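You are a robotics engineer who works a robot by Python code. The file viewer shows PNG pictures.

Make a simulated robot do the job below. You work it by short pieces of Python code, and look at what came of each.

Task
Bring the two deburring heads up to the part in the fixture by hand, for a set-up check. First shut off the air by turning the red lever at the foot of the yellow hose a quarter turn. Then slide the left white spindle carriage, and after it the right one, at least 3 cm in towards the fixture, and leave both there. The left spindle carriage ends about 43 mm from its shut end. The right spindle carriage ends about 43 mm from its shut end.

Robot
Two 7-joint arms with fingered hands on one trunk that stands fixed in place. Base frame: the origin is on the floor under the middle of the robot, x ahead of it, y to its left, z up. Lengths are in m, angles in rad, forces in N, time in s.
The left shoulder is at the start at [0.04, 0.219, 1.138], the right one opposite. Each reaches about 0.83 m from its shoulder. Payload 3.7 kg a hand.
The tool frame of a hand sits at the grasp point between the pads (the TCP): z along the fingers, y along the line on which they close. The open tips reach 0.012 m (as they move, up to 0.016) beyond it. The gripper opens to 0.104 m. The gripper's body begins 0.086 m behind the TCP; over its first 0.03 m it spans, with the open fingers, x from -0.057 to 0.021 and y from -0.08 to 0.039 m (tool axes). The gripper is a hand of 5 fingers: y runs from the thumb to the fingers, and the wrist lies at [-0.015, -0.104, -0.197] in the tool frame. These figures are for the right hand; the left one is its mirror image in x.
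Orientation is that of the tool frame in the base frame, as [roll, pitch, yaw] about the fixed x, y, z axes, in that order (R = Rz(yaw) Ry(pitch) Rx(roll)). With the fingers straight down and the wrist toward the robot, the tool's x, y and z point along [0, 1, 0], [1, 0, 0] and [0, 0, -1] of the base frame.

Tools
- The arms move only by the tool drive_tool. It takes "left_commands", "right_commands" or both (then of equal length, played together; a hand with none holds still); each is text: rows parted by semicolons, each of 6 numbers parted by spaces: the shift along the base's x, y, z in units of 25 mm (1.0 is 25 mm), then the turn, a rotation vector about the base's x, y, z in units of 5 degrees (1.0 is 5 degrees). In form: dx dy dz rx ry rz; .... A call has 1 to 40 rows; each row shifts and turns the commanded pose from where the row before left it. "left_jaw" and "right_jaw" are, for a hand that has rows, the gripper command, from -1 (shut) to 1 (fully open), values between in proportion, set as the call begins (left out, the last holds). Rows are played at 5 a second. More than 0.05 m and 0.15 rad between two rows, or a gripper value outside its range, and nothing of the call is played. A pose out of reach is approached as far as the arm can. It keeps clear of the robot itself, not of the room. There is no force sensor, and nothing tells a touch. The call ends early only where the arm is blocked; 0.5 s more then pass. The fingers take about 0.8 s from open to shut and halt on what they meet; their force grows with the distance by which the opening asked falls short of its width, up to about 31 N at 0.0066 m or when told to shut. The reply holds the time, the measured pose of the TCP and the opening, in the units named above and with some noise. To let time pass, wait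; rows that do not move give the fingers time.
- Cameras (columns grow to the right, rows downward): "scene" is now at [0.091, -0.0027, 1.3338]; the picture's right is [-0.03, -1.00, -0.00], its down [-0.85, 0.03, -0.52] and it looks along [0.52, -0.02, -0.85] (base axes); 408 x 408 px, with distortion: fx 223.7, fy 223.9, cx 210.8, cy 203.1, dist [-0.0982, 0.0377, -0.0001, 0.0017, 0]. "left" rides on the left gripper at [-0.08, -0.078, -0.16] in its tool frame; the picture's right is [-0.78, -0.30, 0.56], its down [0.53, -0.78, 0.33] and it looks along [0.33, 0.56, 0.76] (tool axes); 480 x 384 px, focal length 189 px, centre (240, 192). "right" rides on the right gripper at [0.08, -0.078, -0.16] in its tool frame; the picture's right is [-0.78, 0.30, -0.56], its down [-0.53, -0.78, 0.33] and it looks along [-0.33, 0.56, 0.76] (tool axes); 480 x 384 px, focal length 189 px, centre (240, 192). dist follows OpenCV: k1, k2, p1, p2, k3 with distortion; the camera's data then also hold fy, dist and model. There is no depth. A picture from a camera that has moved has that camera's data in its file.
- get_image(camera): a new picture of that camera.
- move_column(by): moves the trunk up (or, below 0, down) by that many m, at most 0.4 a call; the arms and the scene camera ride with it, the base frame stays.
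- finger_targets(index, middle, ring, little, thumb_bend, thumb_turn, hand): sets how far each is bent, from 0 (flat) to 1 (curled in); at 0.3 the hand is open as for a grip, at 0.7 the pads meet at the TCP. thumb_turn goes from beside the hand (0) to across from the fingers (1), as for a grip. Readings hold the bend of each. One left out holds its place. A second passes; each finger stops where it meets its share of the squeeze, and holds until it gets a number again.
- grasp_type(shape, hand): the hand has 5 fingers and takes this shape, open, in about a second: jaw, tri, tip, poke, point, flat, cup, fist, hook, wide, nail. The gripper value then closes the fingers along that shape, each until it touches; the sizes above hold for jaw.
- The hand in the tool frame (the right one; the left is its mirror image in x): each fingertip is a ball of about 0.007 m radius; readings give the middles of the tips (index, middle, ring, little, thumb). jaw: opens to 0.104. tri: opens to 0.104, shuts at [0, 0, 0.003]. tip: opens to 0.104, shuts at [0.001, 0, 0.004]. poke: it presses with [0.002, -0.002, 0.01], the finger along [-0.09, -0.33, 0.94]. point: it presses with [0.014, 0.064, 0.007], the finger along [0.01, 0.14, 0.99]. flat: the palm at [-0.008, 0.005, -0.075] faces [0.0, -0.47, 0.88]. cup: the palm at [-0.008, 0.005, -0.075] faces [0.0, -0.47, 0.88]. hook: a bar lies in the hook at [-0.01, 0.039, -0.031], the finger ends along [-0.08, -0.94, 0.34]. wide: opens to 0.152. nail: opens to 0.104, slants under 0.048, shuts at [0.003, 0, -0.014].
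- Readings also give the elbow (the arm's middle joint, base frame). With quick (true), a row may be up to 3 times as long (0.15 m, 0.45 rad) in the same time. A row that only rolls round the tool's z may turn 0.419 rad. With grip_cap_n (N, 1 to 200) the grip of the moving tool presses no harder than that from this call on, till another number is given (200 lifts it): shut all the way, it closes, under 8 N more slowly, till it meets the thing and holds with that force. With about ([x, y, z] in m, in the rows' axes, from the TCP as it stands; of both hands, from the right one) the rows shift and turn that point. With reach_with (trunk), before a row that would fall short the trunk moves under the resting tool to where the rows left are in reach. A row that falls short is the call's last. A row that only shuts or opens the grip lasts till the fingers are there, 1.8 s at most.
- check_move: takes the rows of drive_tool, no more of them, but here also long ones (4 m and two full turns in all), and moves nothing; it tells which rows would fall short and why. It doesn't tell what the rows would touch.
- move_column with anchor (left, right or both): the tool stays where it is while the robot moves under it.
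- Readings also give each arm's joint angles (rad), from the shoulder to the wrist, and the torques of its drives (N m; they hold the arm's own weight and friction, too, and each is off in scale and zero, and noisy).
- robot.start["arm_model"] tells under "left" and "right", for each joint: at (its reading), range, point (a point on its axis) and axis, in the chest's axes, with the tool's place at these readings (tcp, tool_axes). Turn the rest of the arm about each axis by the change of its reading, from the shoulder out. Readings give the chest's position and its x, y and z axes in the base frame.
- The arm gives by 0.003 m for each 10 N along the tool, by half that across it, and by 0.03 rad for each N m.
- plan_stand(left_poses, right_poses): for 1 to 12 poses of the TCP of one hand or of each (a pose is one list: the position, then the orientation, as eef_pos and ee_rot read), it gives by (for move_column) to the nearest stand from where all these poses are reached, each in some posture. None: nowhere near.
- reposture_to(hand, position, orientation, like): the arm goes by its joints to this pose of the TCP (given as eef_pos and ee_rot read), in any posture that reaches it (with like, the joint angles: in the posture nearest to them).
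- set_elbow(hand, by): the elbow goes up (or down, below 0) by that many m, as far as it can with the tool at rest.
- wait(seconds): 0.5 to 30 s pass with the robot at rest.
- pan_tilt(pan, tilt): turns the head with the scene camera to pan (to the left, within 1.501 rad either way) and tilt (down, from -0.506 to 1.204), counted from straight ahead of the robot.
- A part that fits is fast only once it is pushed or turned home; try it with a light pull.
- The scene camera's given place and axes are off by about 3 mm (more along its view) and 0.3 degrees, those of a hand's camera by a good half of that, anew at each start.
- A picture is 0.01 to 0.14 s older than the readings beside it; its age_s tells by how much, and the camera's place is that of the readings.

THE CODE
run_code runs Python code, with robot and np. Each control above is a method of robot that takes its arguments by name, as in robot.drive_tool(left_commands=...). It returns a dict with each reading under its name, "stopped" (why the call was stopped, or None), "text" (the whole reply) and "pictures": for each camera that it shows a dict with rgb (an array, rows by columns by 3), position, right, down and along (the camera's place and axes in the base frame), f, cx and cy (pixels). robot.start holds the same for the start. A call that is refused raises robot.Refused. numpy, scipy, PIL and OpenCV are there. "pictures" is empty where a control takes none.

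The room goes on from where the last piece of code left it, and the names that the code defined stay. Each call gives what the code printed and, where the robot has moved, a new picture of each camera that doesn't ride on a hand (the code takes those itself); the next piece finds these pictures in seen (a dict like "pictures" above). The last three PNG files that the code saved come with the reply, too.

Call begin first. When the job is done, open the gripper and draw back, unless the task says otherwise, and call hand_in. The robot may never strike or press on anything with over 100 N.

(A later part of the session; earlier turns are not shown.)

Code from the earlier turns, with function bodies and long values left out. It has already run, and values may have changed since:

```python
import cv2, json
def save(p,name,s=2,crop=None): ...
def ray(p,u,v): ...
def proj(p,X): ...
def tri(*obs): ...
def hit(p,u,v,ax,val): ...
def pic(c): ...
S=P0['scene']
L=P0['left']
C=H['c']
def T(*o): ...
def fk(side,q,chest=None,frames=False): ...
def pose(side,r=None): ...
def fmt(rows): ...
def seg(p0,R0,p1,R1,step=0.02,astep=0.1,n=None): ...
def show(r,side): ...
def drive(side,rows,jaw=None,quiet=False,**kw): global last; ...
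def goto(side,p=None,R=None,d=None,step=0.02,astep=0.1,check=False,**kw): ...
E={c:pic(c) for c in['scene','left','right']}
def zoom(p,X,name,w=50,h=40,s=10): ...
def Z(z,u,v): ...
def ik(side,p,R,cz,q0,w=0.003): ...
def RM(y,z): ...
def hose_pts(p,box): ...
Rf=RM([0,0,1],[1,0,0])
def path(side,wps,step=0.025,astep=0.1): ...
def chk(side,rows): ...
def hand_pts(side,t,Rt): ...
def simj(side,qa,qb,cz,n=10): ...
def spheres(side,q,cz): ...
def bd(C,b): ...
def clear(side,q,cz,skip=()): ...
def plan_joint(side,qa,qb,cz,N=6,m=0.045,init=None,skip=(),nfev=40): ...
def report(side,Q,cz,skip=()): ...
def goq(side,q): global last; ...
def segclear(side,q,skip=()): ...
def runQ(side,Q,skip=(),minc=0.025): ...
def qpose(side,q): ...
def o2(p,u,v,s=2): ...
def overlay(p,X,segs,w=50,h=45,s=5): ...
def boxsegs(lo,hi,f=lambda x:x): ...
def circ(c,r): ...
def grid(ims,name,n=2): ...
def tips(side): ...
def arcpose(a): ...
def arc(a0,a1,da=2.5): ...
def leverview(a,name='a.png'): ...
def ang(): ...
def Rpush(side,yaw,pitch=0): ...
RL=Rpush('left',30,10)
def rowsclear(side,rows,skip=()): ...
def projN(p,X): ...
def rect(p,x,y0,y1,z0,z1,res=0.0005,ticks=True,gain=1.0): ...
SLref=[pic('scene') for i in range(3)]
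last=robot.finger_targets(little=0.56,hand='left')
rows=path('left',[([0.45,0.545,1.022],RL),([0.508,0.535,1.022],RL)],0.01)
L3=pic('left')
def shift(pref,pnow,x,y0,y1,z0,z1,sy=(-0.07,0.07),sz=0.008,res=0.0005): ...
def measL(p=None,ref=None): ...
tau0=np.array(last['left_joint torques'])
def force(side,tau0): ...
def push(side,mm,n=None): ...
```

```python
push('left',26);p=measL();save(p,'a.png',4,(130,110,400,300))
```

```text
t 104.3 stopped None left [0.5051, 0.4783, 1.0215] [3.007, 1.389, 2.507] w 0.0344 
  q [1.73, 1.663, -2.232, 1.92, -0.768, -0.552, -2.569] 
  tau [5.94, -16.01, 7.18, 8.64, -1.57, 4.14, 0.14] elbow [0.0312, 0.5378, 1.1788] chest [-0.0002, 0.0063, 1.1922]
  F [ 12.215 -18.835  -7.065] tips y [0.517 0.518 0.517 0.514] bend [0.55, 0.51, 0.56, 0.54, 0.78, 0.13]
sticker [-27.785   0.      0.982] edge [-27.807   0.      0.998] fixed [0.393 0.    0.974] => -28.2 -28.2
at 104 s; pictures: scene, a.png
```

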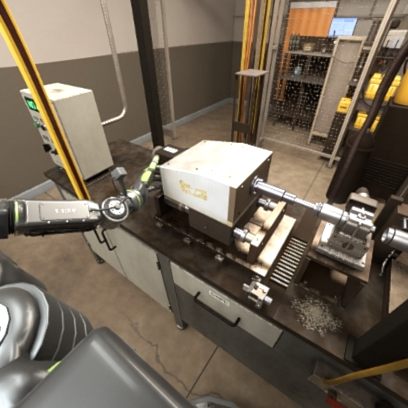

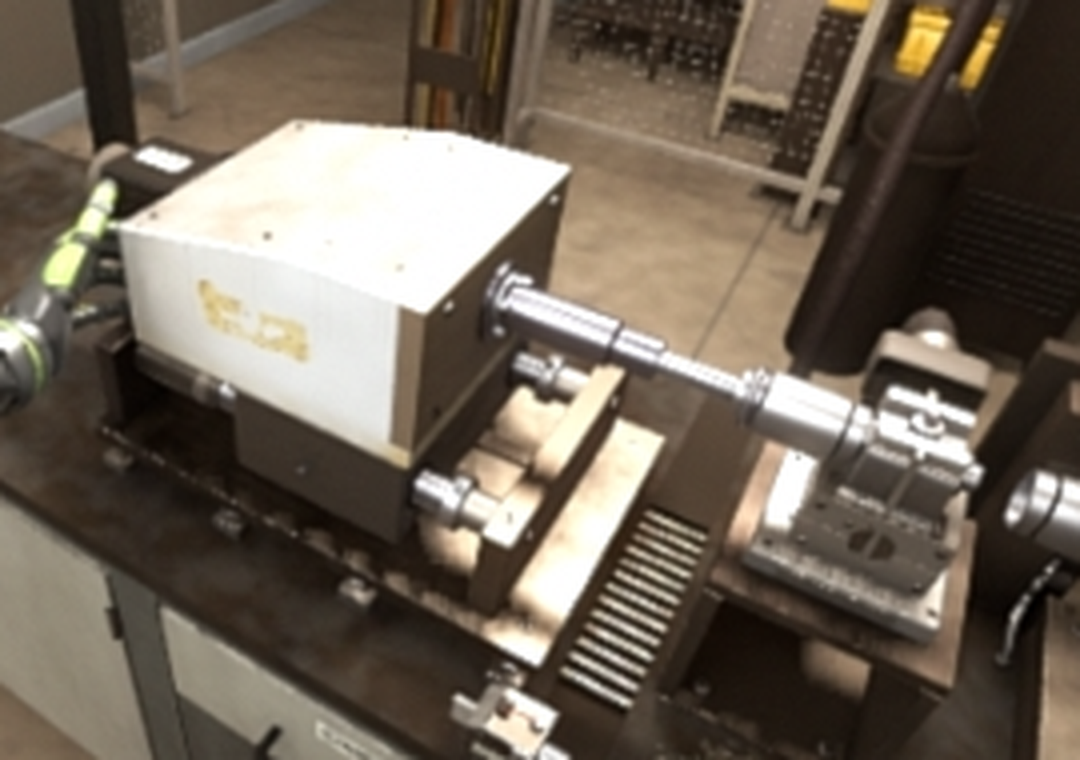

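```python
last=robot.pan_tilt(pan=0.0,tilt=0.6)
p=pic('scene');measL()
ims=[rect(q,0.596,-0.16,0.14,0.98,1.10,res=0.0003) for q in(C,p)]
grid(ims,'a.png',1)
z=zoom(L,[0.596,0.0,1.04],'b.png',60,45,8)
print(force('left',tau0))
```

```text
sticker [-28.917   1.      0.98 ] edge [-28.676   1.5     0.998] fixed [-0.818  0.     0.885] => -28.1 -27.9
b.png origin 283 99 scale 8
[ 15.761 -18.415  -6.647]
at 106 s; pictures: scene, a.png, b.png
```

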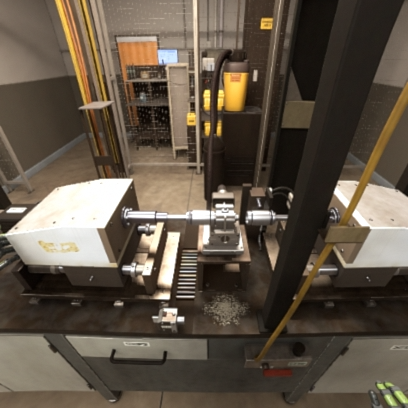

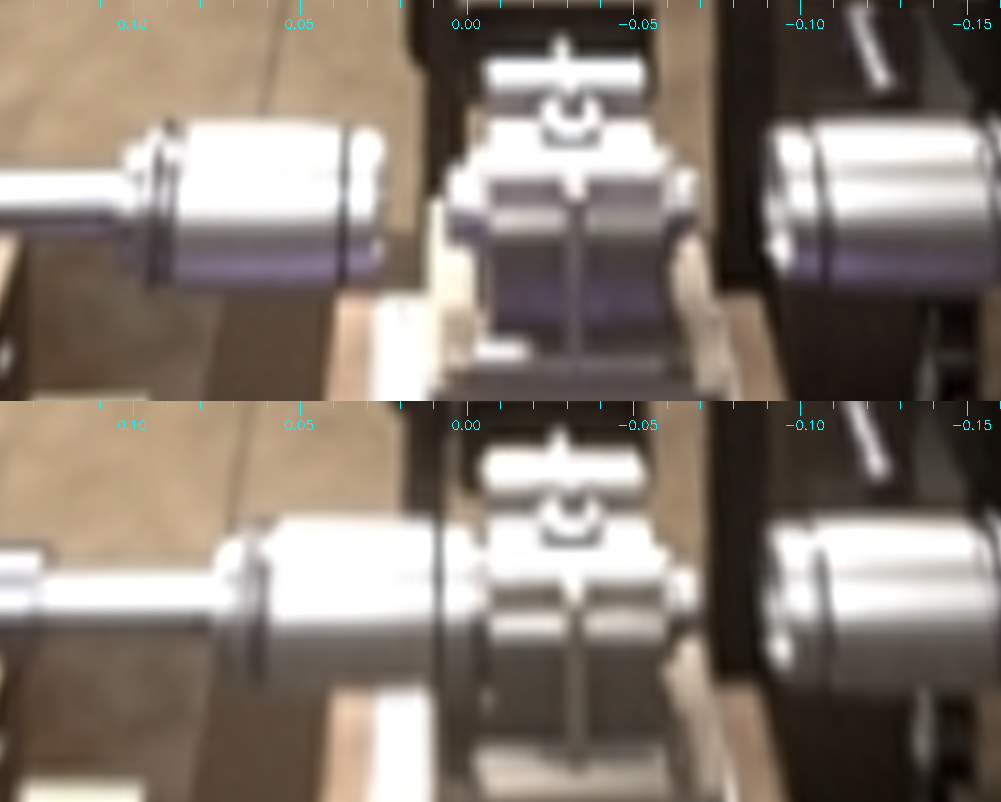

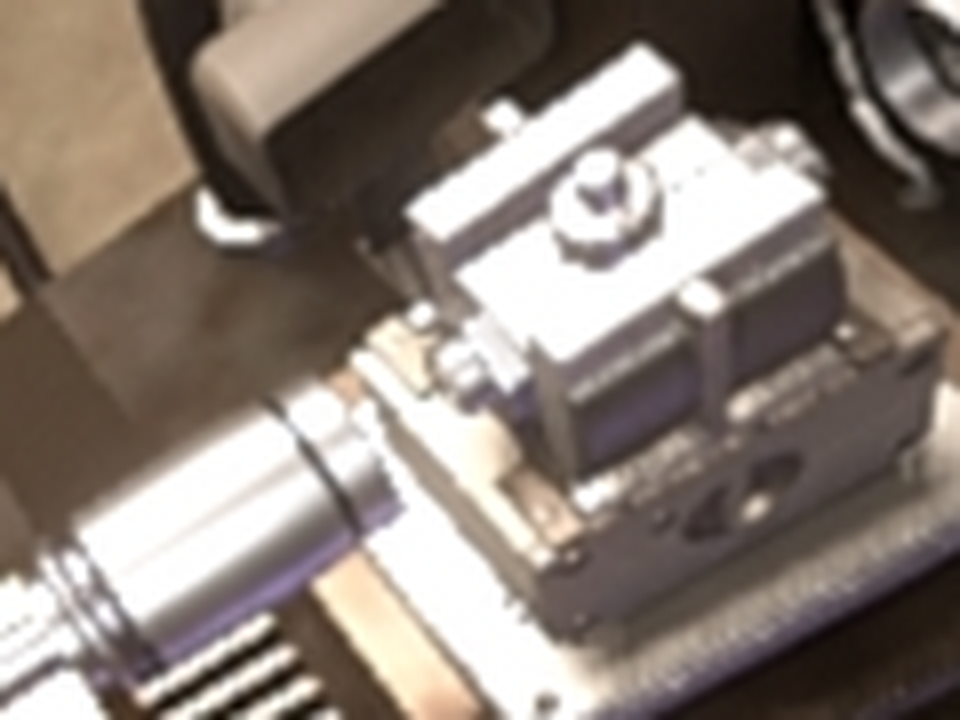

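```python
ims=[rect(p,0.596,-0.12,0.30,0.99,1.09,res=0.0004)]
for i in range(2):
    push('left',3);p=measL();ims.append(rect(p,0.596,-0.12,0.30,0.99,1.09,res=0.0004))
    if abs(force('left',tau0)[1])>30:break
grid([rect(C,0.596,-0.12,0.30,0.99,1.09,res=0.0004)]+ims,'a.png',1)
```

```text
t 106.6 stopped None left [0.505, 0.4785, 1.023] [2.998, 1.385, 2.501] w 0.0347 
  q [1.726, 1.662, -2.229, 1.925, -0.754, -0.564, -2.587] 
  tau [5.39, -17.9, 6.42, 9.62, -1.8, 5.3, 0.21] elbow [0.029, 0.5386, 1.1797] chest [-0.0003, 0.0068, 1.1922]
  F [ 16.699 -21.552 -10.14 ] tips y [0.517 0.519 0.517 0.514] bend [0.55, 0.51, 0.56, 0.54, 0.78, 0.13]
sticker [-28.954   1.      0.98 ] edge [-28.673   2.      0.998] fixed [-0.73   0.     0.892] => -28.2 -27.9
t 107.5 stopped None left [0.5045, 0.4769, 1.0225] [3.014, 1.388, 2.523] w 0.0348 
  q [1.723, 1.658, -2.229, 1.934, -0.744, -0.574, -2.595] 
  tau [6.14, -19.94, 7.27, 10.3, -1.87, 5.77, 0.15] elbow [0.0313, 0.5361, 1.1773] chest [0.0001, 0.0058, 1.1919]
  F [ 22.13  -23.263 -10.601] tips y [0.517 0.517 0.517 0.514] bend [0.54, 0.5, 0.55, 0.54, 0.78, 0.13]
sticker [-30.127   1.5     0.977] edge [-29.792   2.      0.997] fixed [-1.233  0.5    0.874] => -28.9 -28.6
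at 107 s; pictures: scene, a.png
```

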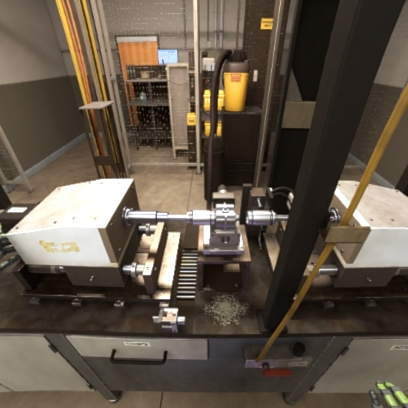

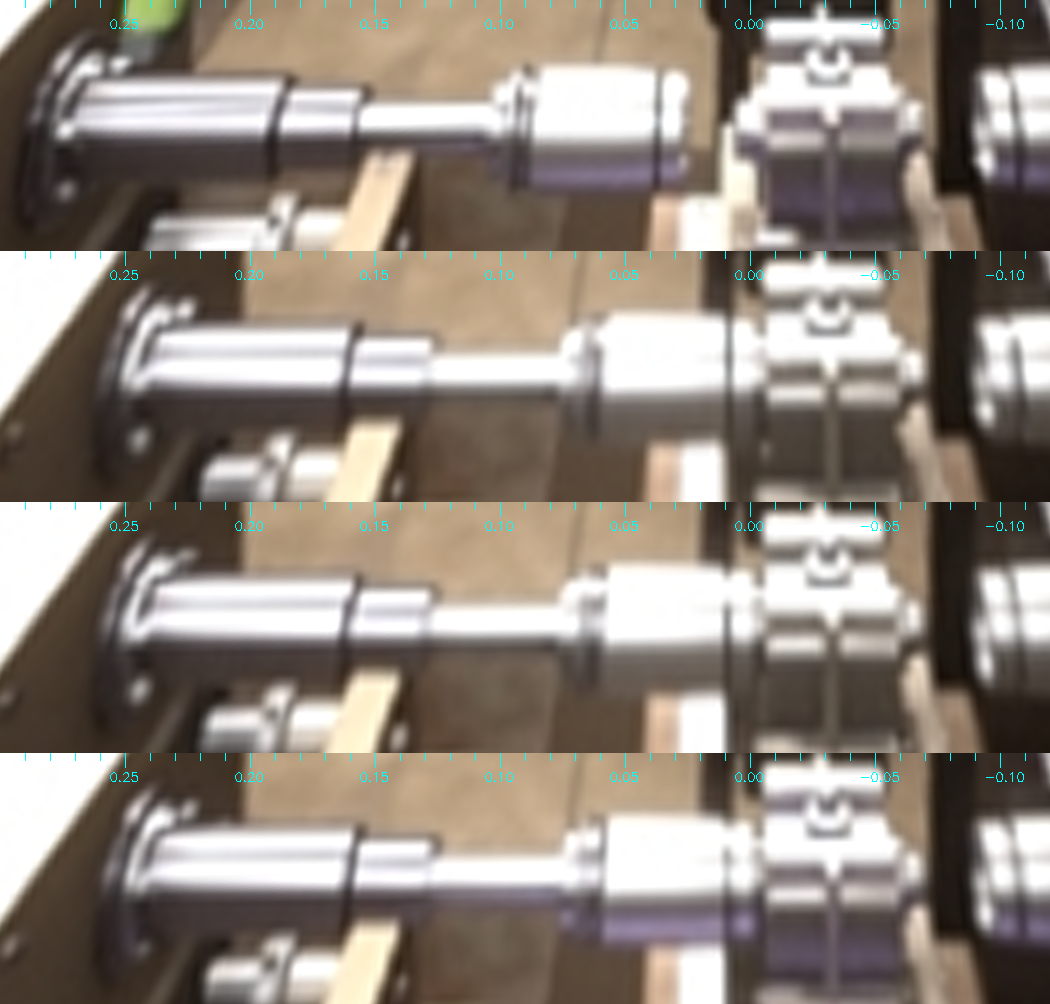

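```python
last=robot.pan_tilt(pan=0.6,tilt=0.7)
p=measL();save(p,'a.png',6,(110,120,290,270));save(pic('left'),'b.png',2)
push('left',-35,10);p=measL();save(pic('left'),'c.png',2)
```

```text
sticker [-29.121   0.      0.979] edge [-29.21    0.      0.998] fixed [0.386 0.    0.971] => -29.5 -29.6
t 111.4 stopped None left [0.5062, 0.4923, 1.0229] [3.121, 1.391, 2.597] w 0.0354 
  q [1.716, 1.665, -2.222, 1.84, -0.899, -0.476, -2.405] 
  tau [6.41, -3.52, 8.17, 0.49, -0.43, -0.98, -0.08] elbow [0.0308, 0.5351, 1.1814] chest [-0.0003, 0.0002, 1.196]
  F [-9.811 -0.695  2.707] tips y [0.528 0.53  0.53  0.526] bend [0.59, 0.52, 0.57, 0.56, 0.78, 0.13]
sticker [-29.216   0.      0.992] edge [-29.22    0.      0.998] fixed [ 0.35  -0.5    0.971] => -29.6 -29.6
at 111 s; pictures: scene, a.png, b.png, c.png
```

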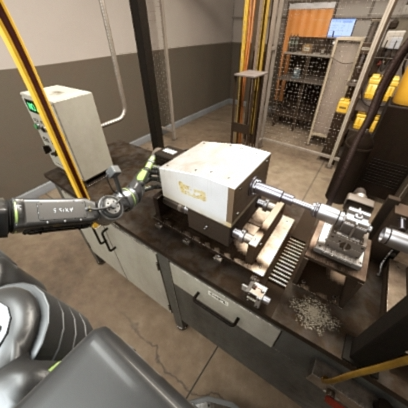

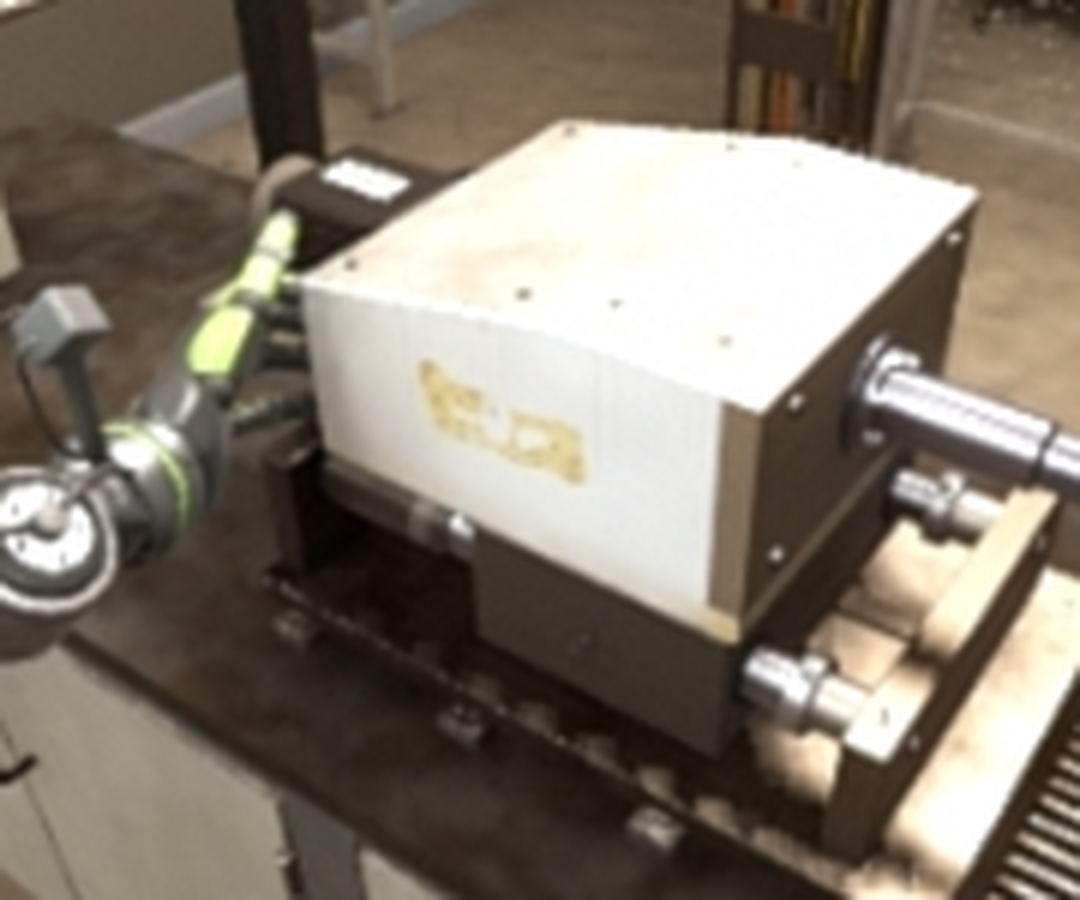

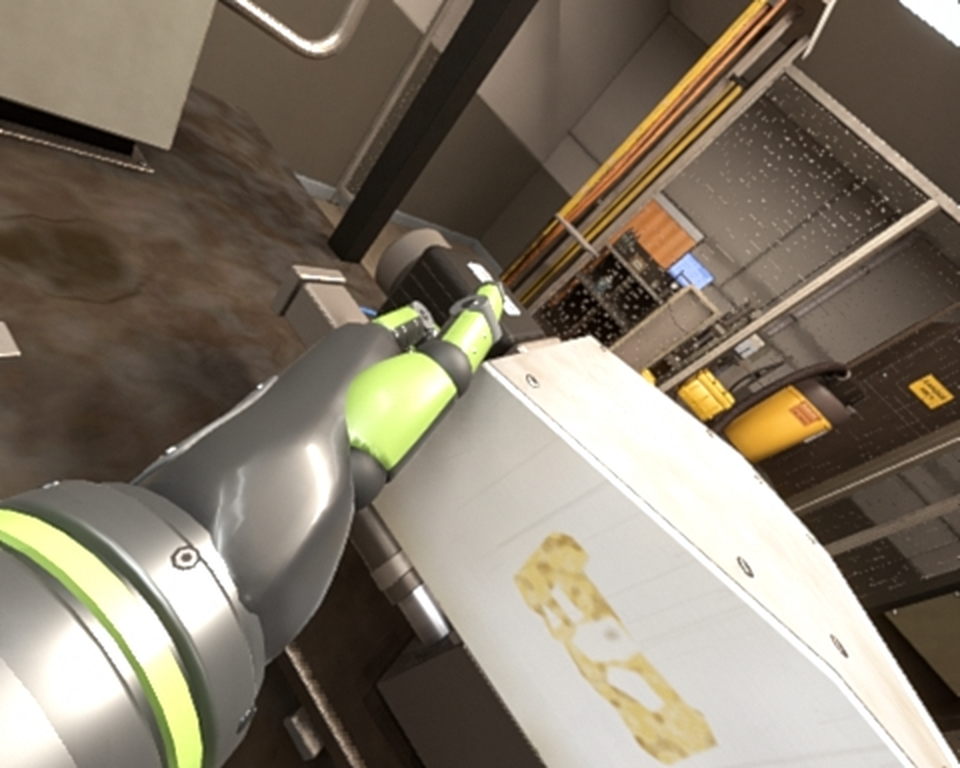

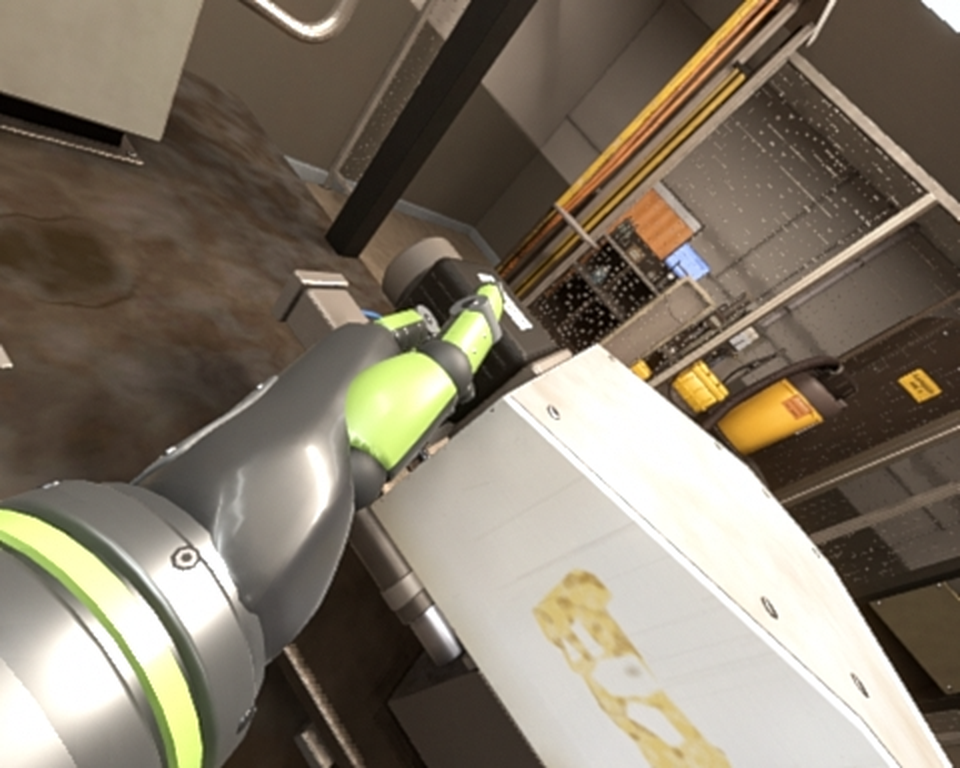

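```python
p=pic('scene')
for nm,(y0,y1) in {'sleeve':(0.14,0.21),'head':(0.030,0.115),'fixture':(-0.06,-0.015)}.items():
    print(nm,shift(SLref[0],p,0.596,y0,y1,1.03,1.058 if nm!='fixture' else 1.08,(-0.04,0.005),0.004))
grid([rect(q,0.596,-0.12,0.30,0.99,1.09,res=0.0004) for q in(SLref[0],p)]+[rect(q,0.512,0.16,0.58,0.87,0.97,res=0.0004,gain=1.5) for q in(SLref[0],p,L3,pic('left'))],'a.png',1)
```

```text
sleeve [-29.271   0.      0.98 ]
head [-27.991   0.      0.979]
fixture [-0.096  0.     0.963]
at 111 s; pictures: a.png
```

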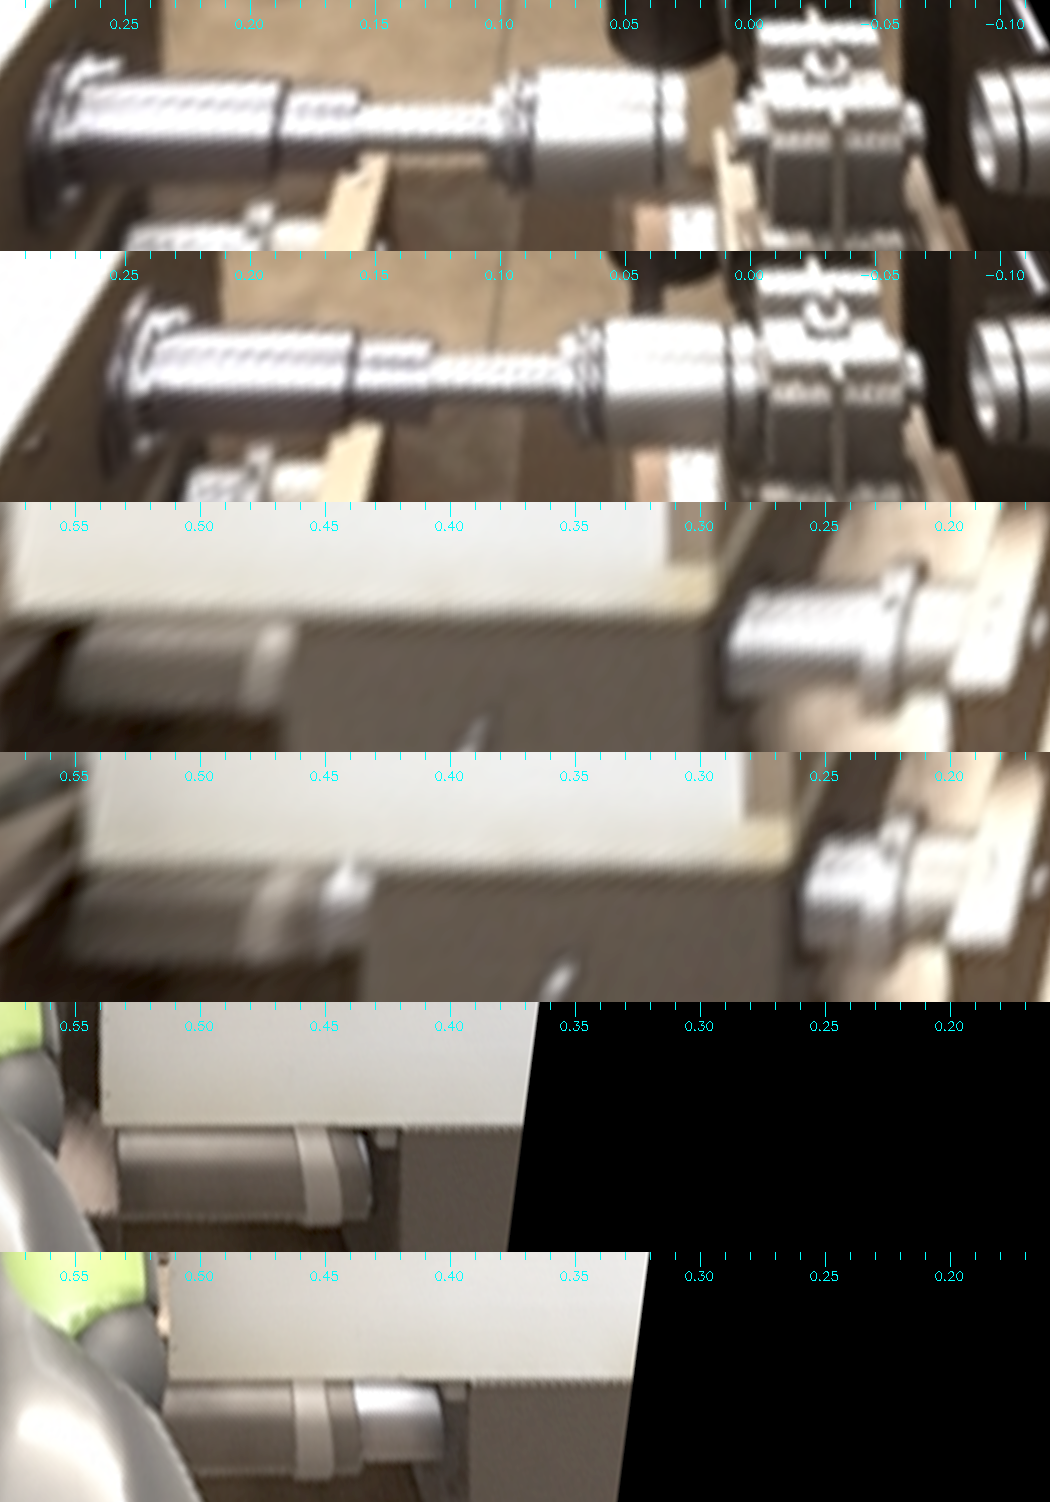

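```python
def quill(p):
    print('   sleeve %.1f head %.1f fixture %.1f'%tuple(shift(SLref[0],p,0.596,y0,y1,1.03,z1,(-0.055,0.005) if z1<1.07 else (-0.005,0.005),0.004)[0] for y0,y1,z1 in[(0.14,0.21,1.058),(0.030,0.115,1.058),(-0.06,-0.015,1.08)]))
tau0=np.array(last['left_joint torques'])
push('left',33,14);p=measL();quill(p)
for i in range(2):
    push('left',3);p=measL();quill(p)
    if abs(force('left',tau0)[1])>40:break
```

```text
t 114.4 stopped None left [0.5058, 0.476, 1.0213] [3.015, 1.388, 2.517] w 0.0349 
  q [1.681, 1.649, -2.201, 1.923, -0.77, -0.576, -2.559] 
  tau [6.29, -17.9, 7.75, 9.83, -1.95, 4.93, 0.14] elbow [0.0313, 0.5359, 1.1827] chest [-0.0007, 0.0061, 1.1959]
  F [ 24.154 -21.324 -10.108] tips y [0.515 0.516 0.514 0.512] bend [0.55, 0.51, 0.56, 0.54, 0.78, 0.13]
sticker [-29.169   0.      0.98 ] edge [-29.281   0.      0.997] fixed [0.341 0.5   0.96 ] => -29.5 -29.6
   sleeve -29.2 head -28.3 fixture 0.2
t 115.1 stopped None left [0.5048, 0.4751, 1.0207] [2.991, 1.387, 2.499] w 0.0349 
  q [1.677, 1.648, -2.201, 1.93, -0.761, -0.592, -2.571] 
  tau [5.89, -20.96, 7.22, 10.22, -2.07, 5.77, 0.13] elbow [0.0308, 0.5377, 1.185] chest [-0.001, 0.0066, 1.1959]
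  F [ 32.155 -22.871 -13.787] tips y [0.515 0.515 0.515 0.512] bend [0.54, 0.5, 0.55, 0.54, 0.78, 0.13]
sticker [-29.968   0.      0.979] edge [-30.      0.      0.998] fixed [0.331 0.5   0.962] => -30.3 -30.3
   sleeve -30.0 head -28.4 fixture 0.1
t 115.9 stopped None left [0.505, 0.4733, 1.0207] [3.0, 1.387, 2.511] w 0.0344 
  q [1.674, 1.646, -2.197, 1.941, -0.742, -0.602, -2.588] 
  tau [6.63, -21.78, 7.64, 11.11, -2.3, 5.96, 0.1] elbow [0.0315, 0.5364, 1.1837] chest [-0.0005, 0.0065, 1.196]
  F [ 31.973 -24.811 -12.541] tips y [0.513 0.515 0.513 0.51 ] bend [0.54, 0.5, 0.55, 0.53, 0.78, 0.13]
sticker [-31.97    0.      0.976] edge [-32.001   0.      0.998] fixed [0.359 0.5   0.951] => -32.3 -32.4
   sleeve -32.2 head -28.4 fixture 0.2
at 116 s; pictures: scene
```

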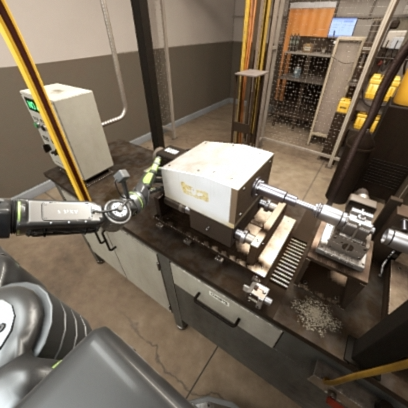

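```python
def valL(p):
    a=shift(SLref[0],p,0.485,0.35,0.48,0.99,1.06);b=shift(SLref[0],p,0.485,0.275,0.32,0.95,1.07)
    return -(a[0]+b[0])/2+0.2
v=valL(p)
for i in range(8):
    d=min(4,42.6-v)
    if d<0.5:break
    push('left',d);p=pic('scene');v=valL(p);print('  travel %.1f'%v);quill(p)
    if abs(force('left',tau0)[1])>42:break
```

```text
t 116.6 stopped None left [0.5047, 0.4704, 1.022] [2.993, 1.387, 2.507] w 0.0344 
  q [1.67, 1.642, -2.197, 1.95, -0.737, -0.616, -2.597] 
  tau [5.97, -22.56, 7.04, 11.59, -2.35, 6.61, 0.11] elbow [0.0346, 0.5373, 1.1834] chest [-0.0006, 0.0067, 1.196]
  F [ 33.318 -26.421 -14.389] tips y [0.512 0.512 0.511 0.507] bend [0.53, 0.49, 0.54, 0.53, 0.78, 0.13]
  travel 33.8
   sleeve -34.0 head -28.3 fixture 0.2
t 117.5 stopped None left [0.505, 0.4677, 1.0231] [2.996, 1.389, 2.513] w 0.0344 
  q [1.667, 1.639, -2.197, 1.962, -0.726, -0.634, -2.608] 
  tau [5.62, -23.36, 6.68, 11.96, -2.64, 7.36, 0.12] elbow [0.0346, 0.5373, 1.1834] chest [0.0001, 0.008, 1.1956]
  F [ 35.465 -28.123 -15.874] tips y [0.51  0.509 0.509 0.506] bend [0.52, 0.48, 0.54, 0.52, 0.78, 0.13]
  travel 35.9
   sleeve -36.0 head -28.4 fixture 0.2
t 118.4 stopped None left [0.5037, 0.4646, 1.0213] [2.981, 1.391, 2.5] w 0.0342 
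  q [1.662, 1.634, -2.197, 1.97, -0.714, -0.651, -2.62] 
  tau [5.86, -24.98, 6.62, 12.79, -2.79, 8.03, 0.07] elbow [0.0366, 0.5386, 1.1829] chest [-0.0002, 0.0083, 1.1956]
  F [ 38.333 -30.367 -17.011] tips y [0.507 0.507 0.506 0.504] bend [0.52, 0.48, 0.53, 0.52, 0.78, 0.13]
  travel 38.5
   sleeve -38.8 head -28.3 fixture 0.1
t 119.2 stopped None left [0.5038, 0.4627, 1.0216] [2.998, 1.389, 2.521] w 0.034 
  q [1.658, 1.63, -2.196, 1.983, -0.7, -0.667, -2.632] 
  tau [5.63, -26.33, 6.64, 13.44, -2.88, 8.52, -0.03] elbow [0.0356, 0.5358, 1.1825] chest [-0.0006, 0.0104, 1.1952]
  F [ 40.288 -32.317 -17.788] tips y [0.505 0.505 0.505 0.502] bend [0.51, 0.47, 0.52, 0.51, 0.78, 0.13]
  travel 40.2
   sleeve -40.1 head -28.4 fixture 0.1
t 119.8 stopped None left [0.5041, 0.4609, 1.0222] [2.996, 1.389, 2.52] w 0.034 
  q [1.658, 1.628, -2.194, 1.988, -0.689, -0.672, -2.642] 
  tau [6.33, -27.82, 7.41, 14.24, -3.15, 9.06, -0.06] elbow [0.0376, 0.5384, 1.1829] chest [-0.0005, 0.0108, 1.1952]
  F [ 43.645 -34.446 -17.539] tips y [0.504 0.505 0.503 0.501] bend [0.5, 0.47, 0.52, 0.51, 0.78, 0.13]
  travel 40.6
   sleeve -40.5 head -28.4 fixture 0.2
t 120.6 stopped None left [0.5042, 0.4588, 1.0209] [2.996, 1.389, 2.52] w 0.034 
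  q [1.655, 1.627, -2.194, 1.995, -0.682, -0.681, -2.651] 
  tau [6.23, -28.43, 7.21, 14.06, -3.18, 9.28, -0.04] elbow [0.039, 0.5374, 1.1851] chest [0.0, 0.0097, 1.1951]
  F [ 45.763 -34.623 -18.64 ] tips y [0.502 0.502 0.501 0.499] bend [0.5, 0.47, 0.52, 0.51, 0.78, 0.13]
  travel 42.6
   sleeve -42.5 head -28.3 fixture 0.3
at 121 s; pictures: scene
```

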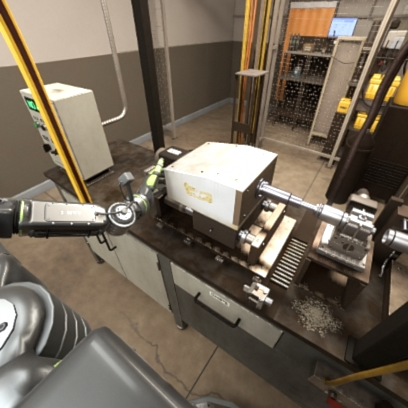

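```python
push('left',-25,12);p=pic('scene');print(valL(p));quill(p)
push('left',-30,10);p=pic('scene');print(valL(p));quill(p)
last=robot.wait(seconds=3);p=measL();quill(p)
```

```text
t 123.5 stopped None left [0.5055, 0.4655, 1.0215] [3.076, 1.389, 2.564] w 0.0348 
  q [1.649, 1.641, -2.178, 1.936, -0.763, -0.583, -2.557] 
  tau [8.06, -9.78, 8.69, 5.08, -1.36, 1.88, 0.13] elbow [0.0335, 0.5379, 1.1838] chest [0.0009, 0.0041, 1.1964]
  F [ 10.655 -10.669  -3.031] tips y [0.504 0.503 0.504 0.5  ] bend [0.57, 0.52, 0.57, 0.56, 0.78, 0.13]
42.76526947021485
   sleeve -42.7 head -28.3 fixture -0.0
t 125.8 stopped None left [0.5077, 0.4872, 1.0223] [3.125, 1.395, 2.599] w 0.0352 
  q [1.651, 1.655, -2.164, 1.854, -0.878, -0.494, -2.421] 
  tau [6.81, -1.84, 7.99, 0.11, -0.41, -0.99, -0.09] elbow [0.031, 0.5353, 1.1848] chest [0.0003, 0.0013, 1.1963]
  F [-3.147  0.674  0.701] tips y [0.523 0.525 0.525 0.51 ] bend [0.59, 0.52, 0.57, 0.68, 0.78, 0.13]
40.074675750732425
   sleeve -40.2 head -28.0 fixture -0.1
sticker [-39.908   0.      0.992] edge [-39.894   0.      0.998] fixed [0.289 0.    0.952] => -40.2 -40.2
   sleeve -40.3 head -27.9 fixture -0.1
at 129 s; pictures: scene
```

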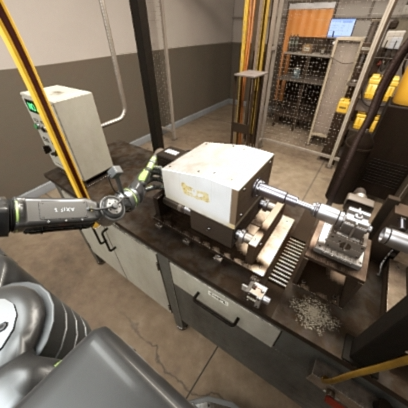

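```python
print(tips('left'),last['left_bend'],last['left_fingertips'])
save(p,'a.png',10,(120,130,220,230));l=pic('left');save(l,'b.png',2)
grid([rect(q,0.512,0.38,0.56,0.87,0.97,res=0.0002,gain=1.5) for q in(L3,l)],'c.png',1)
```

```text
[[0.511 0.523 1.033]
 [0.516 0.525 1.013]
 [0.507 0.525 0.998]
 [0.495 0.51  0.983]
 [0.503 0.545 1.078]] [0.59, 0.52, 0.57, 0.68, 0.78, 0.13] [[-0.008, 0.0332, -0.0166], [0.0113, 0.0366, -0.0102], [0.0277, 0.0325, -0.0149], [0.0429, 0.0132, -0.0148], [-0.0489, 0.0481, -0.0425]]
at 129 s; pictures: a.png, b.png, c.png
```

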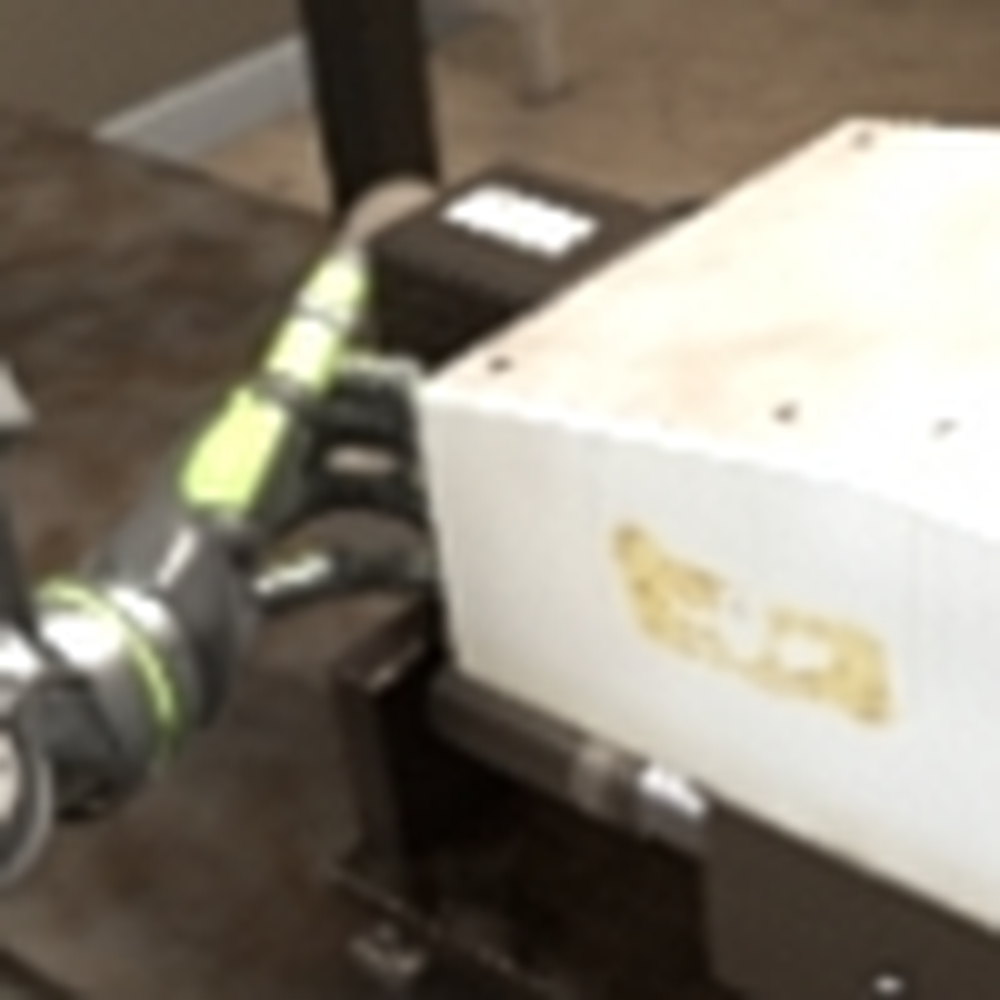

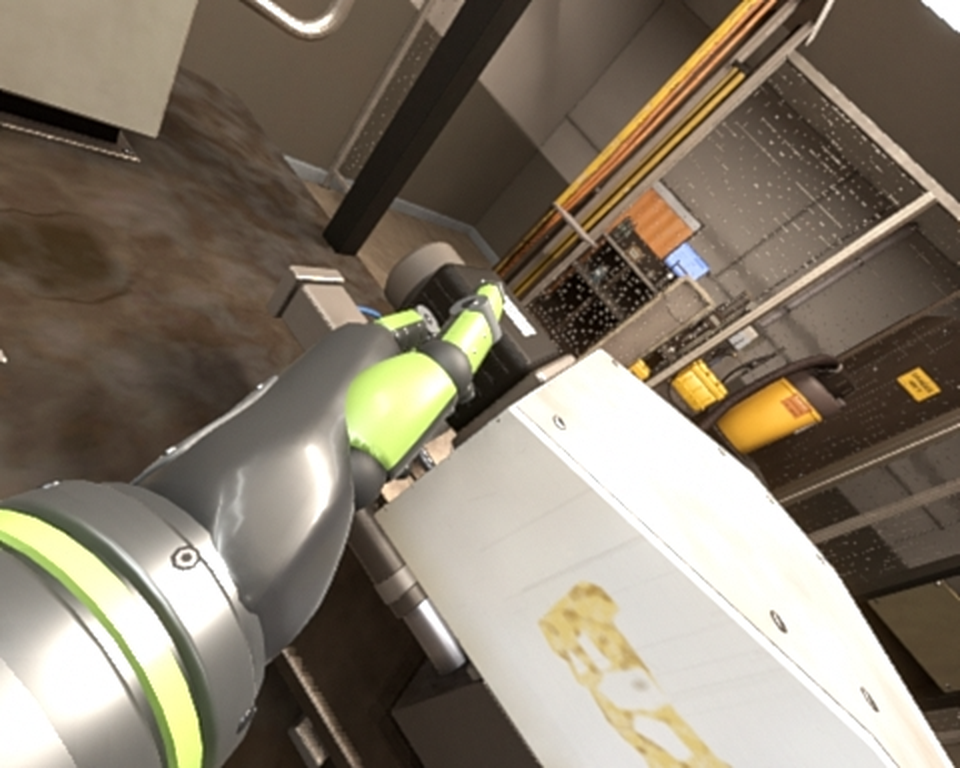

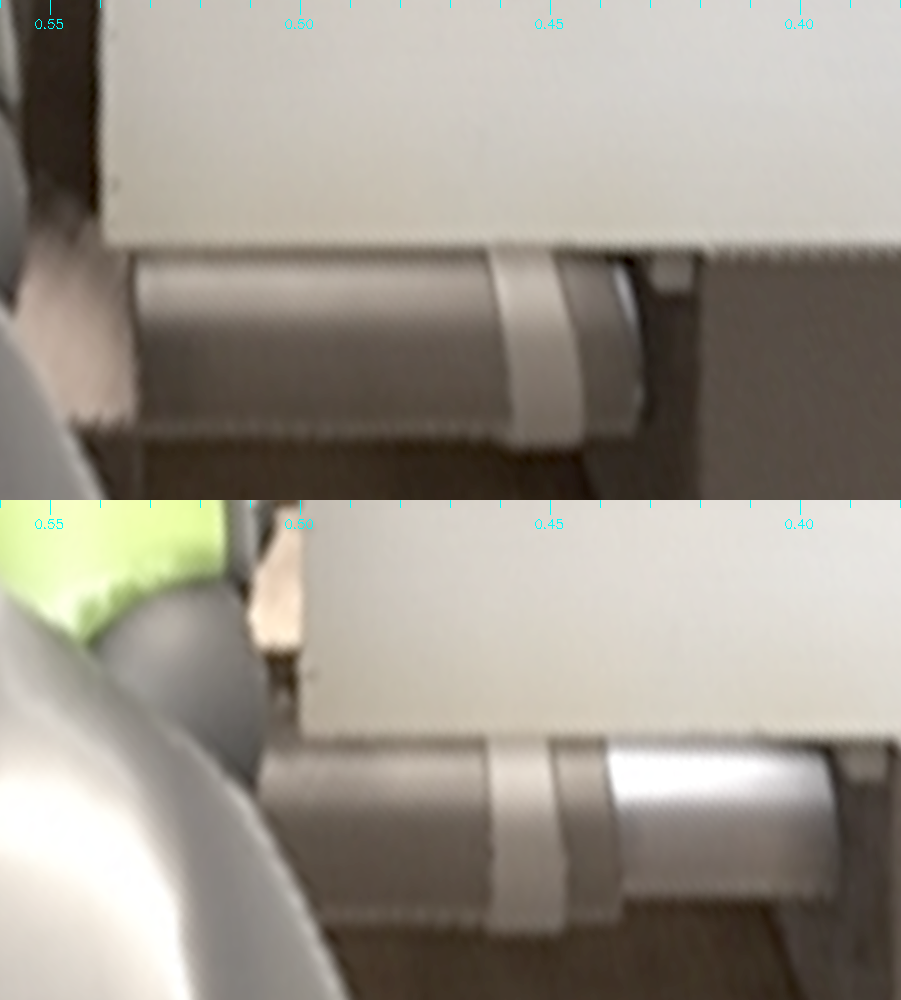

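```python
last=robot.finger_targets(little=0.5,hand='left');print(last['left_bend'])
push('left',-12,4);p=pic('scene');print(valL(p))
last=robot.wait(seconds=15);p=pic('scene');print(valL(p),last['left_bend'],tips('left'));quill(p)
```

```text
[0.59, 0.52, 0.57, 0.51, 0.78, 0.13]
t 130.9 stopped None left [0.5066, 0.4999, 1.0219] [3.132, 1.393, 2.606] w 0.0352 
  q [1.651, 1.663, -2.161, 1.817, -0.939, -0.464, -2.354] 
  tau [6.77, -2.76, 8.25, 0.13, -0.41, -1.01, -0.07] elbow [0.0301, 0.5363, 1.1838] chest [0.0002, 0.0014, 1.1963]
  F [-0.746  0.64   0.327] tips y [0.536 0.538 0.538 0.54 ] bend [0.59, 0.52, 0.57, 0.51, 0.78, 0.13]
40.03504486083985
40.07745094299317 [0.59, 0.52, 0.57, 0.51, 0.78, 0.13] [[0.51  0.536 1.033]
 [0.515 0.538 1.013]
 [0.506 0.538 0.998]
 [0.506 0.54  0.977]
 [0.502 0.558 1.078]]
   sleeve -40.3 head -28.1 fixture -0.1
at 146 s; pictures: scene
```

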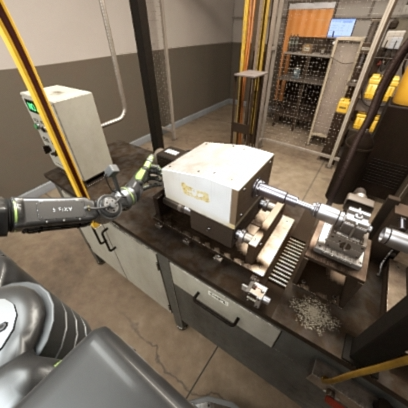

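```python
def push(side,mm,n=None,quiet=False):
    n=n or max(1,int(np.ceil(abs(mm)/2)));sg=-1 if side=='left' else 1
    drive(side,[[0,sg*mm/25/n,0,0,0,0]]*n,quiet=True)
    F=force(side,tau0)
    if not quiet: print('t',last['time_s'],'pos',last[side+'_eef_pos'],'F',F,'tips y',tips(side)[:4,1],'bend',last[side+'_bend'][:4])
    return F
tau0=np.array(last['left_joint torques'])
push('left',28,8);push('left',34,14);v=valL(pic('scene'));print(v)
for i in range(6):
    d=min(3,43.0-v+0.5)
    if v>42.6:break
    F=push('left',d);v=valL(pic('scene'));print('  travel %.1f'%v)
    if abs(F[1])>42:break
push('left',-20,10);print(valL(pic('scene')))
for i in range(10):
    F=push('left',-2.5,5);print('  travel %.1f'%valL(pic('scene')))
```

```text
t 147.9 pos [0.5066, 0.473, 1.0227] F [-0.379 -0.024 -0.172] tips y [0.509 0.511 0.511 0.513] bend [0.59, 0.52, 0.57, 0.51]
t 151.2 pos [0.5017, 0.462, 1.0233] F [ 34.361 -28.16  -16.471] tips y [0.506 0.506 0.506 0.505] bend [0.49, 0.45, 0.5, 0.49]
39.96082801818848
t 152.1 pos [0.5014, 0.4616, 1.0232] F [ 38.044 -31.141 -17.076] tips y [0.506 0.505 0.506 0.503] bend [0.49, 0.45, 0.5, 0.48]
  travel 40.1
t 153.0 pos [0.5031, 0.4592, 1.023] F [ 44.036 -34.008 -19.225] tips y [0.504 0.504 0.504 0.501] bend [0.48, 0.45, 0.49, 0.48]
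  travel 40.4
t 153.9 pos [0.5019, 0.4574, 1.0229] F [ 46.475 -35.564 -19.746] tips y [0.502 0.503 0.502 0.5  ] bend [0.48, 0.45, 0.49, 0.48]
  travel 42.8
t 156.4 pos [0.5036, 0.4608, 1.0234] F [ 23.126 -16.112  -9.403] tips y [0.503 0.502 0.502 0.501] bend [0.52, 0.48, 0.53, 0.5]
42.797766876220706
t 157.6 pos [0.5036, 0.4613, 1.0235] F [ 17.005 -13.557  -7.391] tips y [0.503 0.503 0.502 0.502] bend [0.53, 0.49, 0.54, 0.5]
  travel 42.7
t 158.8 pos [0.5056, 0.4627, 1.0237] F [ 14.904 -10.73   -7.073] tips y [0.503 0.504 0.502 0.503] bend [0.54, 0.5, 0.55, 0.5]
  travel 42.7
t 160.1 pos [0.5046, 0.4633, 1.0241] F [13.44  -8.764 -5.025] tips y [0.503 0.503 0.503 0.503] bend [0.55, 0.5, 0.55, 0.5]
  travel 42.7
t 161.3 pos [0.5049, 0.4649, 1.0232] F [ 5.98  -6.843 -2.59 ] tips y [0.505 0.504 0.504 0.505] bend [0.55, 0.51, 0.56, 0.5]
  travel 42.6
t 162.4 pos [0.5065, 0.4658, 1.0231] F [ 3.041 -4.087 -1.395] tips y [0.505 0.505 0.504 0.506] bend [0.56, 0.52, 0.56, 0.5]
  travel 42.6
t 163.7 pos [0.5056, 0.4661, 1.0227] F [-0.744 -2.548 -0.155] tips y [0.504 0.504 0.504 0.506] bend [0.57, 0.52, 0.57, 0.5]
  travel 42.6
t 164.7 pos [0.5059, 0.4674, 1.0234] F [-2.001 -1.203  0.614] tips y [0.505 0.506 0.504 0.508] bend [0.57, 0.52, 0.57, 0.5]
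  travel 42.4
t 166.1 pos [0.5065, 0.4679, 1.0238] F [-1.949 -0.313  0.707] tips y [0.505 0.506 0.504 0.508] bend [0.58, 0.52, 0.57, 0.5]
  travel 41.2
t 167.3 pos [0.5071, 0.4708, 1.0228] F [-3.409  0.447  0.572] tips y [0.508 0.509 0.507 0.511] bend [0.59, 0.52, 0.57, 0.5]
  travel 40.8
t 168.8 pos [0.5063, 0.4742, 1.0237] F [-3.923  0.089  0.963] tips y [0.511 0.512 0.511 0.514] bend [0.59, 0.52, 0.57, 0.5]
  travel 40.8
at 169 s; pictures: scene
```

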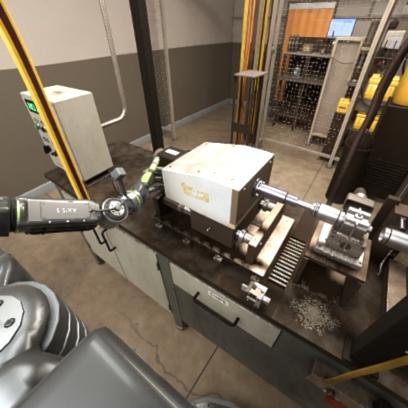

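```python
push('left',-30,6)
goto('left',d=[-0.10,0.0,0.0],step=0.015)
goto('left',d=[-0.03,-0.04,0.0],step=0.015)
p=measL();quill(p);Lend=pic('left')
show(last,'right')
RR=Rpush('right',30,10)
rows=path('right',[([0.27,-0.45,0.95],Rf),([0.36,-0.56,1.02],RR),([0.44,-0.61,1.022],RR)])
chk('right',rows);print(rowsclear('right',rows))
```

```text
t 170.3 pos [0.5068, 0.5032, 1.0217] F [-4.093  0.825  1.042] tips y [0.54  0.541 0.54  0.543] bend [0.59, 0.52, 0.57, 0.5]
t 172.3 stopped None left [0.4058, 0.5018, 1.0242] [3.124, 1.393, 2.599] w 0.0352 
  q [1.574, 2.005, -2.084, 2.037, -1.192, -0.374, -2.243] 
  tau [2.46, -1.38, 7.46, 0.85, -0.32, -1.13, -0.06] elbow [-0.0761, 0.5145, 1.1764] chest [-0.0023, 0.0004, 1.186]
t 173.7 stopped None left [0.3771, 0.4649, 1.0222] [3.124, 1.393, 2.599] w 0.0352 
  q [1.47, 2.086, -2.056, 2.218, -1.094, -0.461, -2.382] 
  tau [1.33, 1.37, 7.0, 0.81, -0.43, -1.01, -0.08] elbow [-0.0994, 0.5053, 1.1826] chest [-0.0014, 0.0002, 1.1785]
sticker [-40.637   0.      0.991] edge [-40.541   0.      0.998] fixed [0.128 0.5   0.965] => -40.8 -40.7
   sleeve -40.9 head -28.2 fixture 0.1
t 173.7 stopped None right [0.2508, -0.3598, 0.8309] [1.574, 0.005, 1.568] w 0.0382 
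  q [-0.501, 0.899, -0.737, 1.475, 0.976, 1.798, -0.361] 
  tau [-3.58, 8.88, 0.66, 3.67, -0.13, 0.85, 0.04] elbow [-0.0484, -0.4585, 0.9895] chest [-0.0014, 0.0002, 1.1785]
28 every row is in reach
right fingertips at the last pose, as now bent (base frame): [[0.458, -0.632, 1.03], [0.455, -0.633, 1.012], [0.385, -0.634, 1.007], [0.377, -0.637, 0.997], [0.429, -0.586, 1.021]]
('carR', 0.038, 26, 6)
at 174 s; pictures: scene
```

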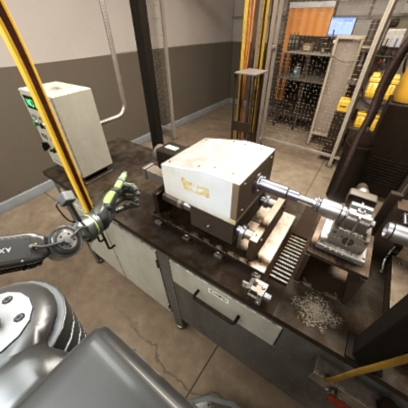

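```python
last=robot.grasp_type(shape='hook',hand='right');print(last['right_fingertips'],last['right_bend'])
last=robot.pan_tilt(pan=-0.6,tilt=0.7)
SRref=pic('scene')
rows=path('right',[([0.27,-0.45,0.95],Rf),([0.36,-0.56,1.02],RR),([0.43,-0.62,1.022],RR)])
print(rowsclear('right',rows))
drive('right',rows)
print(tips('right'),last['right_bend'])
R2=pic('right');save(R2,'a.png',2)
grid([rect(q,0.486,-0.70,-0.22,0.86,1.10,gain=1.4) for q in(SRref,R2)],'b.png',1)
```

```text
[[0.0081, 0.0356, -0.0149], [-0.0098, 0.0394, -0.0081], [-0.0272, 0.0318, -0.0146], [-0.049, 0.0248, -0.0273], [0.0477, 0.0504, -0.0438]] [0.57, 0.5, 0.57, 0.62, 0.22, 0.16]
('carR', 0.049, 26, 6)
t 183.8 stopped None right [0.4314, -0.6207, 1.0217] [-3.132, -1.399, 0.508] w 0.0401 
  q [-0.597, 2.108, -0.805, 1.56, 1.943, 1.161, 1.85] 
  tau [5.19, 14.67, -0.15, -2.23, 0.55, 1.24, -0.05] elbow [0.1352, -0.4983, 1.296] chest [-0.0013, -0.0006, 1.1797]
[[ 0.436 -0.657  1.032]
 [ 0.439 -0.659  1.014]
 [ 0.428 -0.658  0.997]
 [ 0.409 -0.659  0.981]
 [ 0.427 -0.679  1.077]] [0.59, 0.53, 0.58, 0.67, 0.76, 0.13]
at 184 s; pictures: scene, a.png, b.png
```

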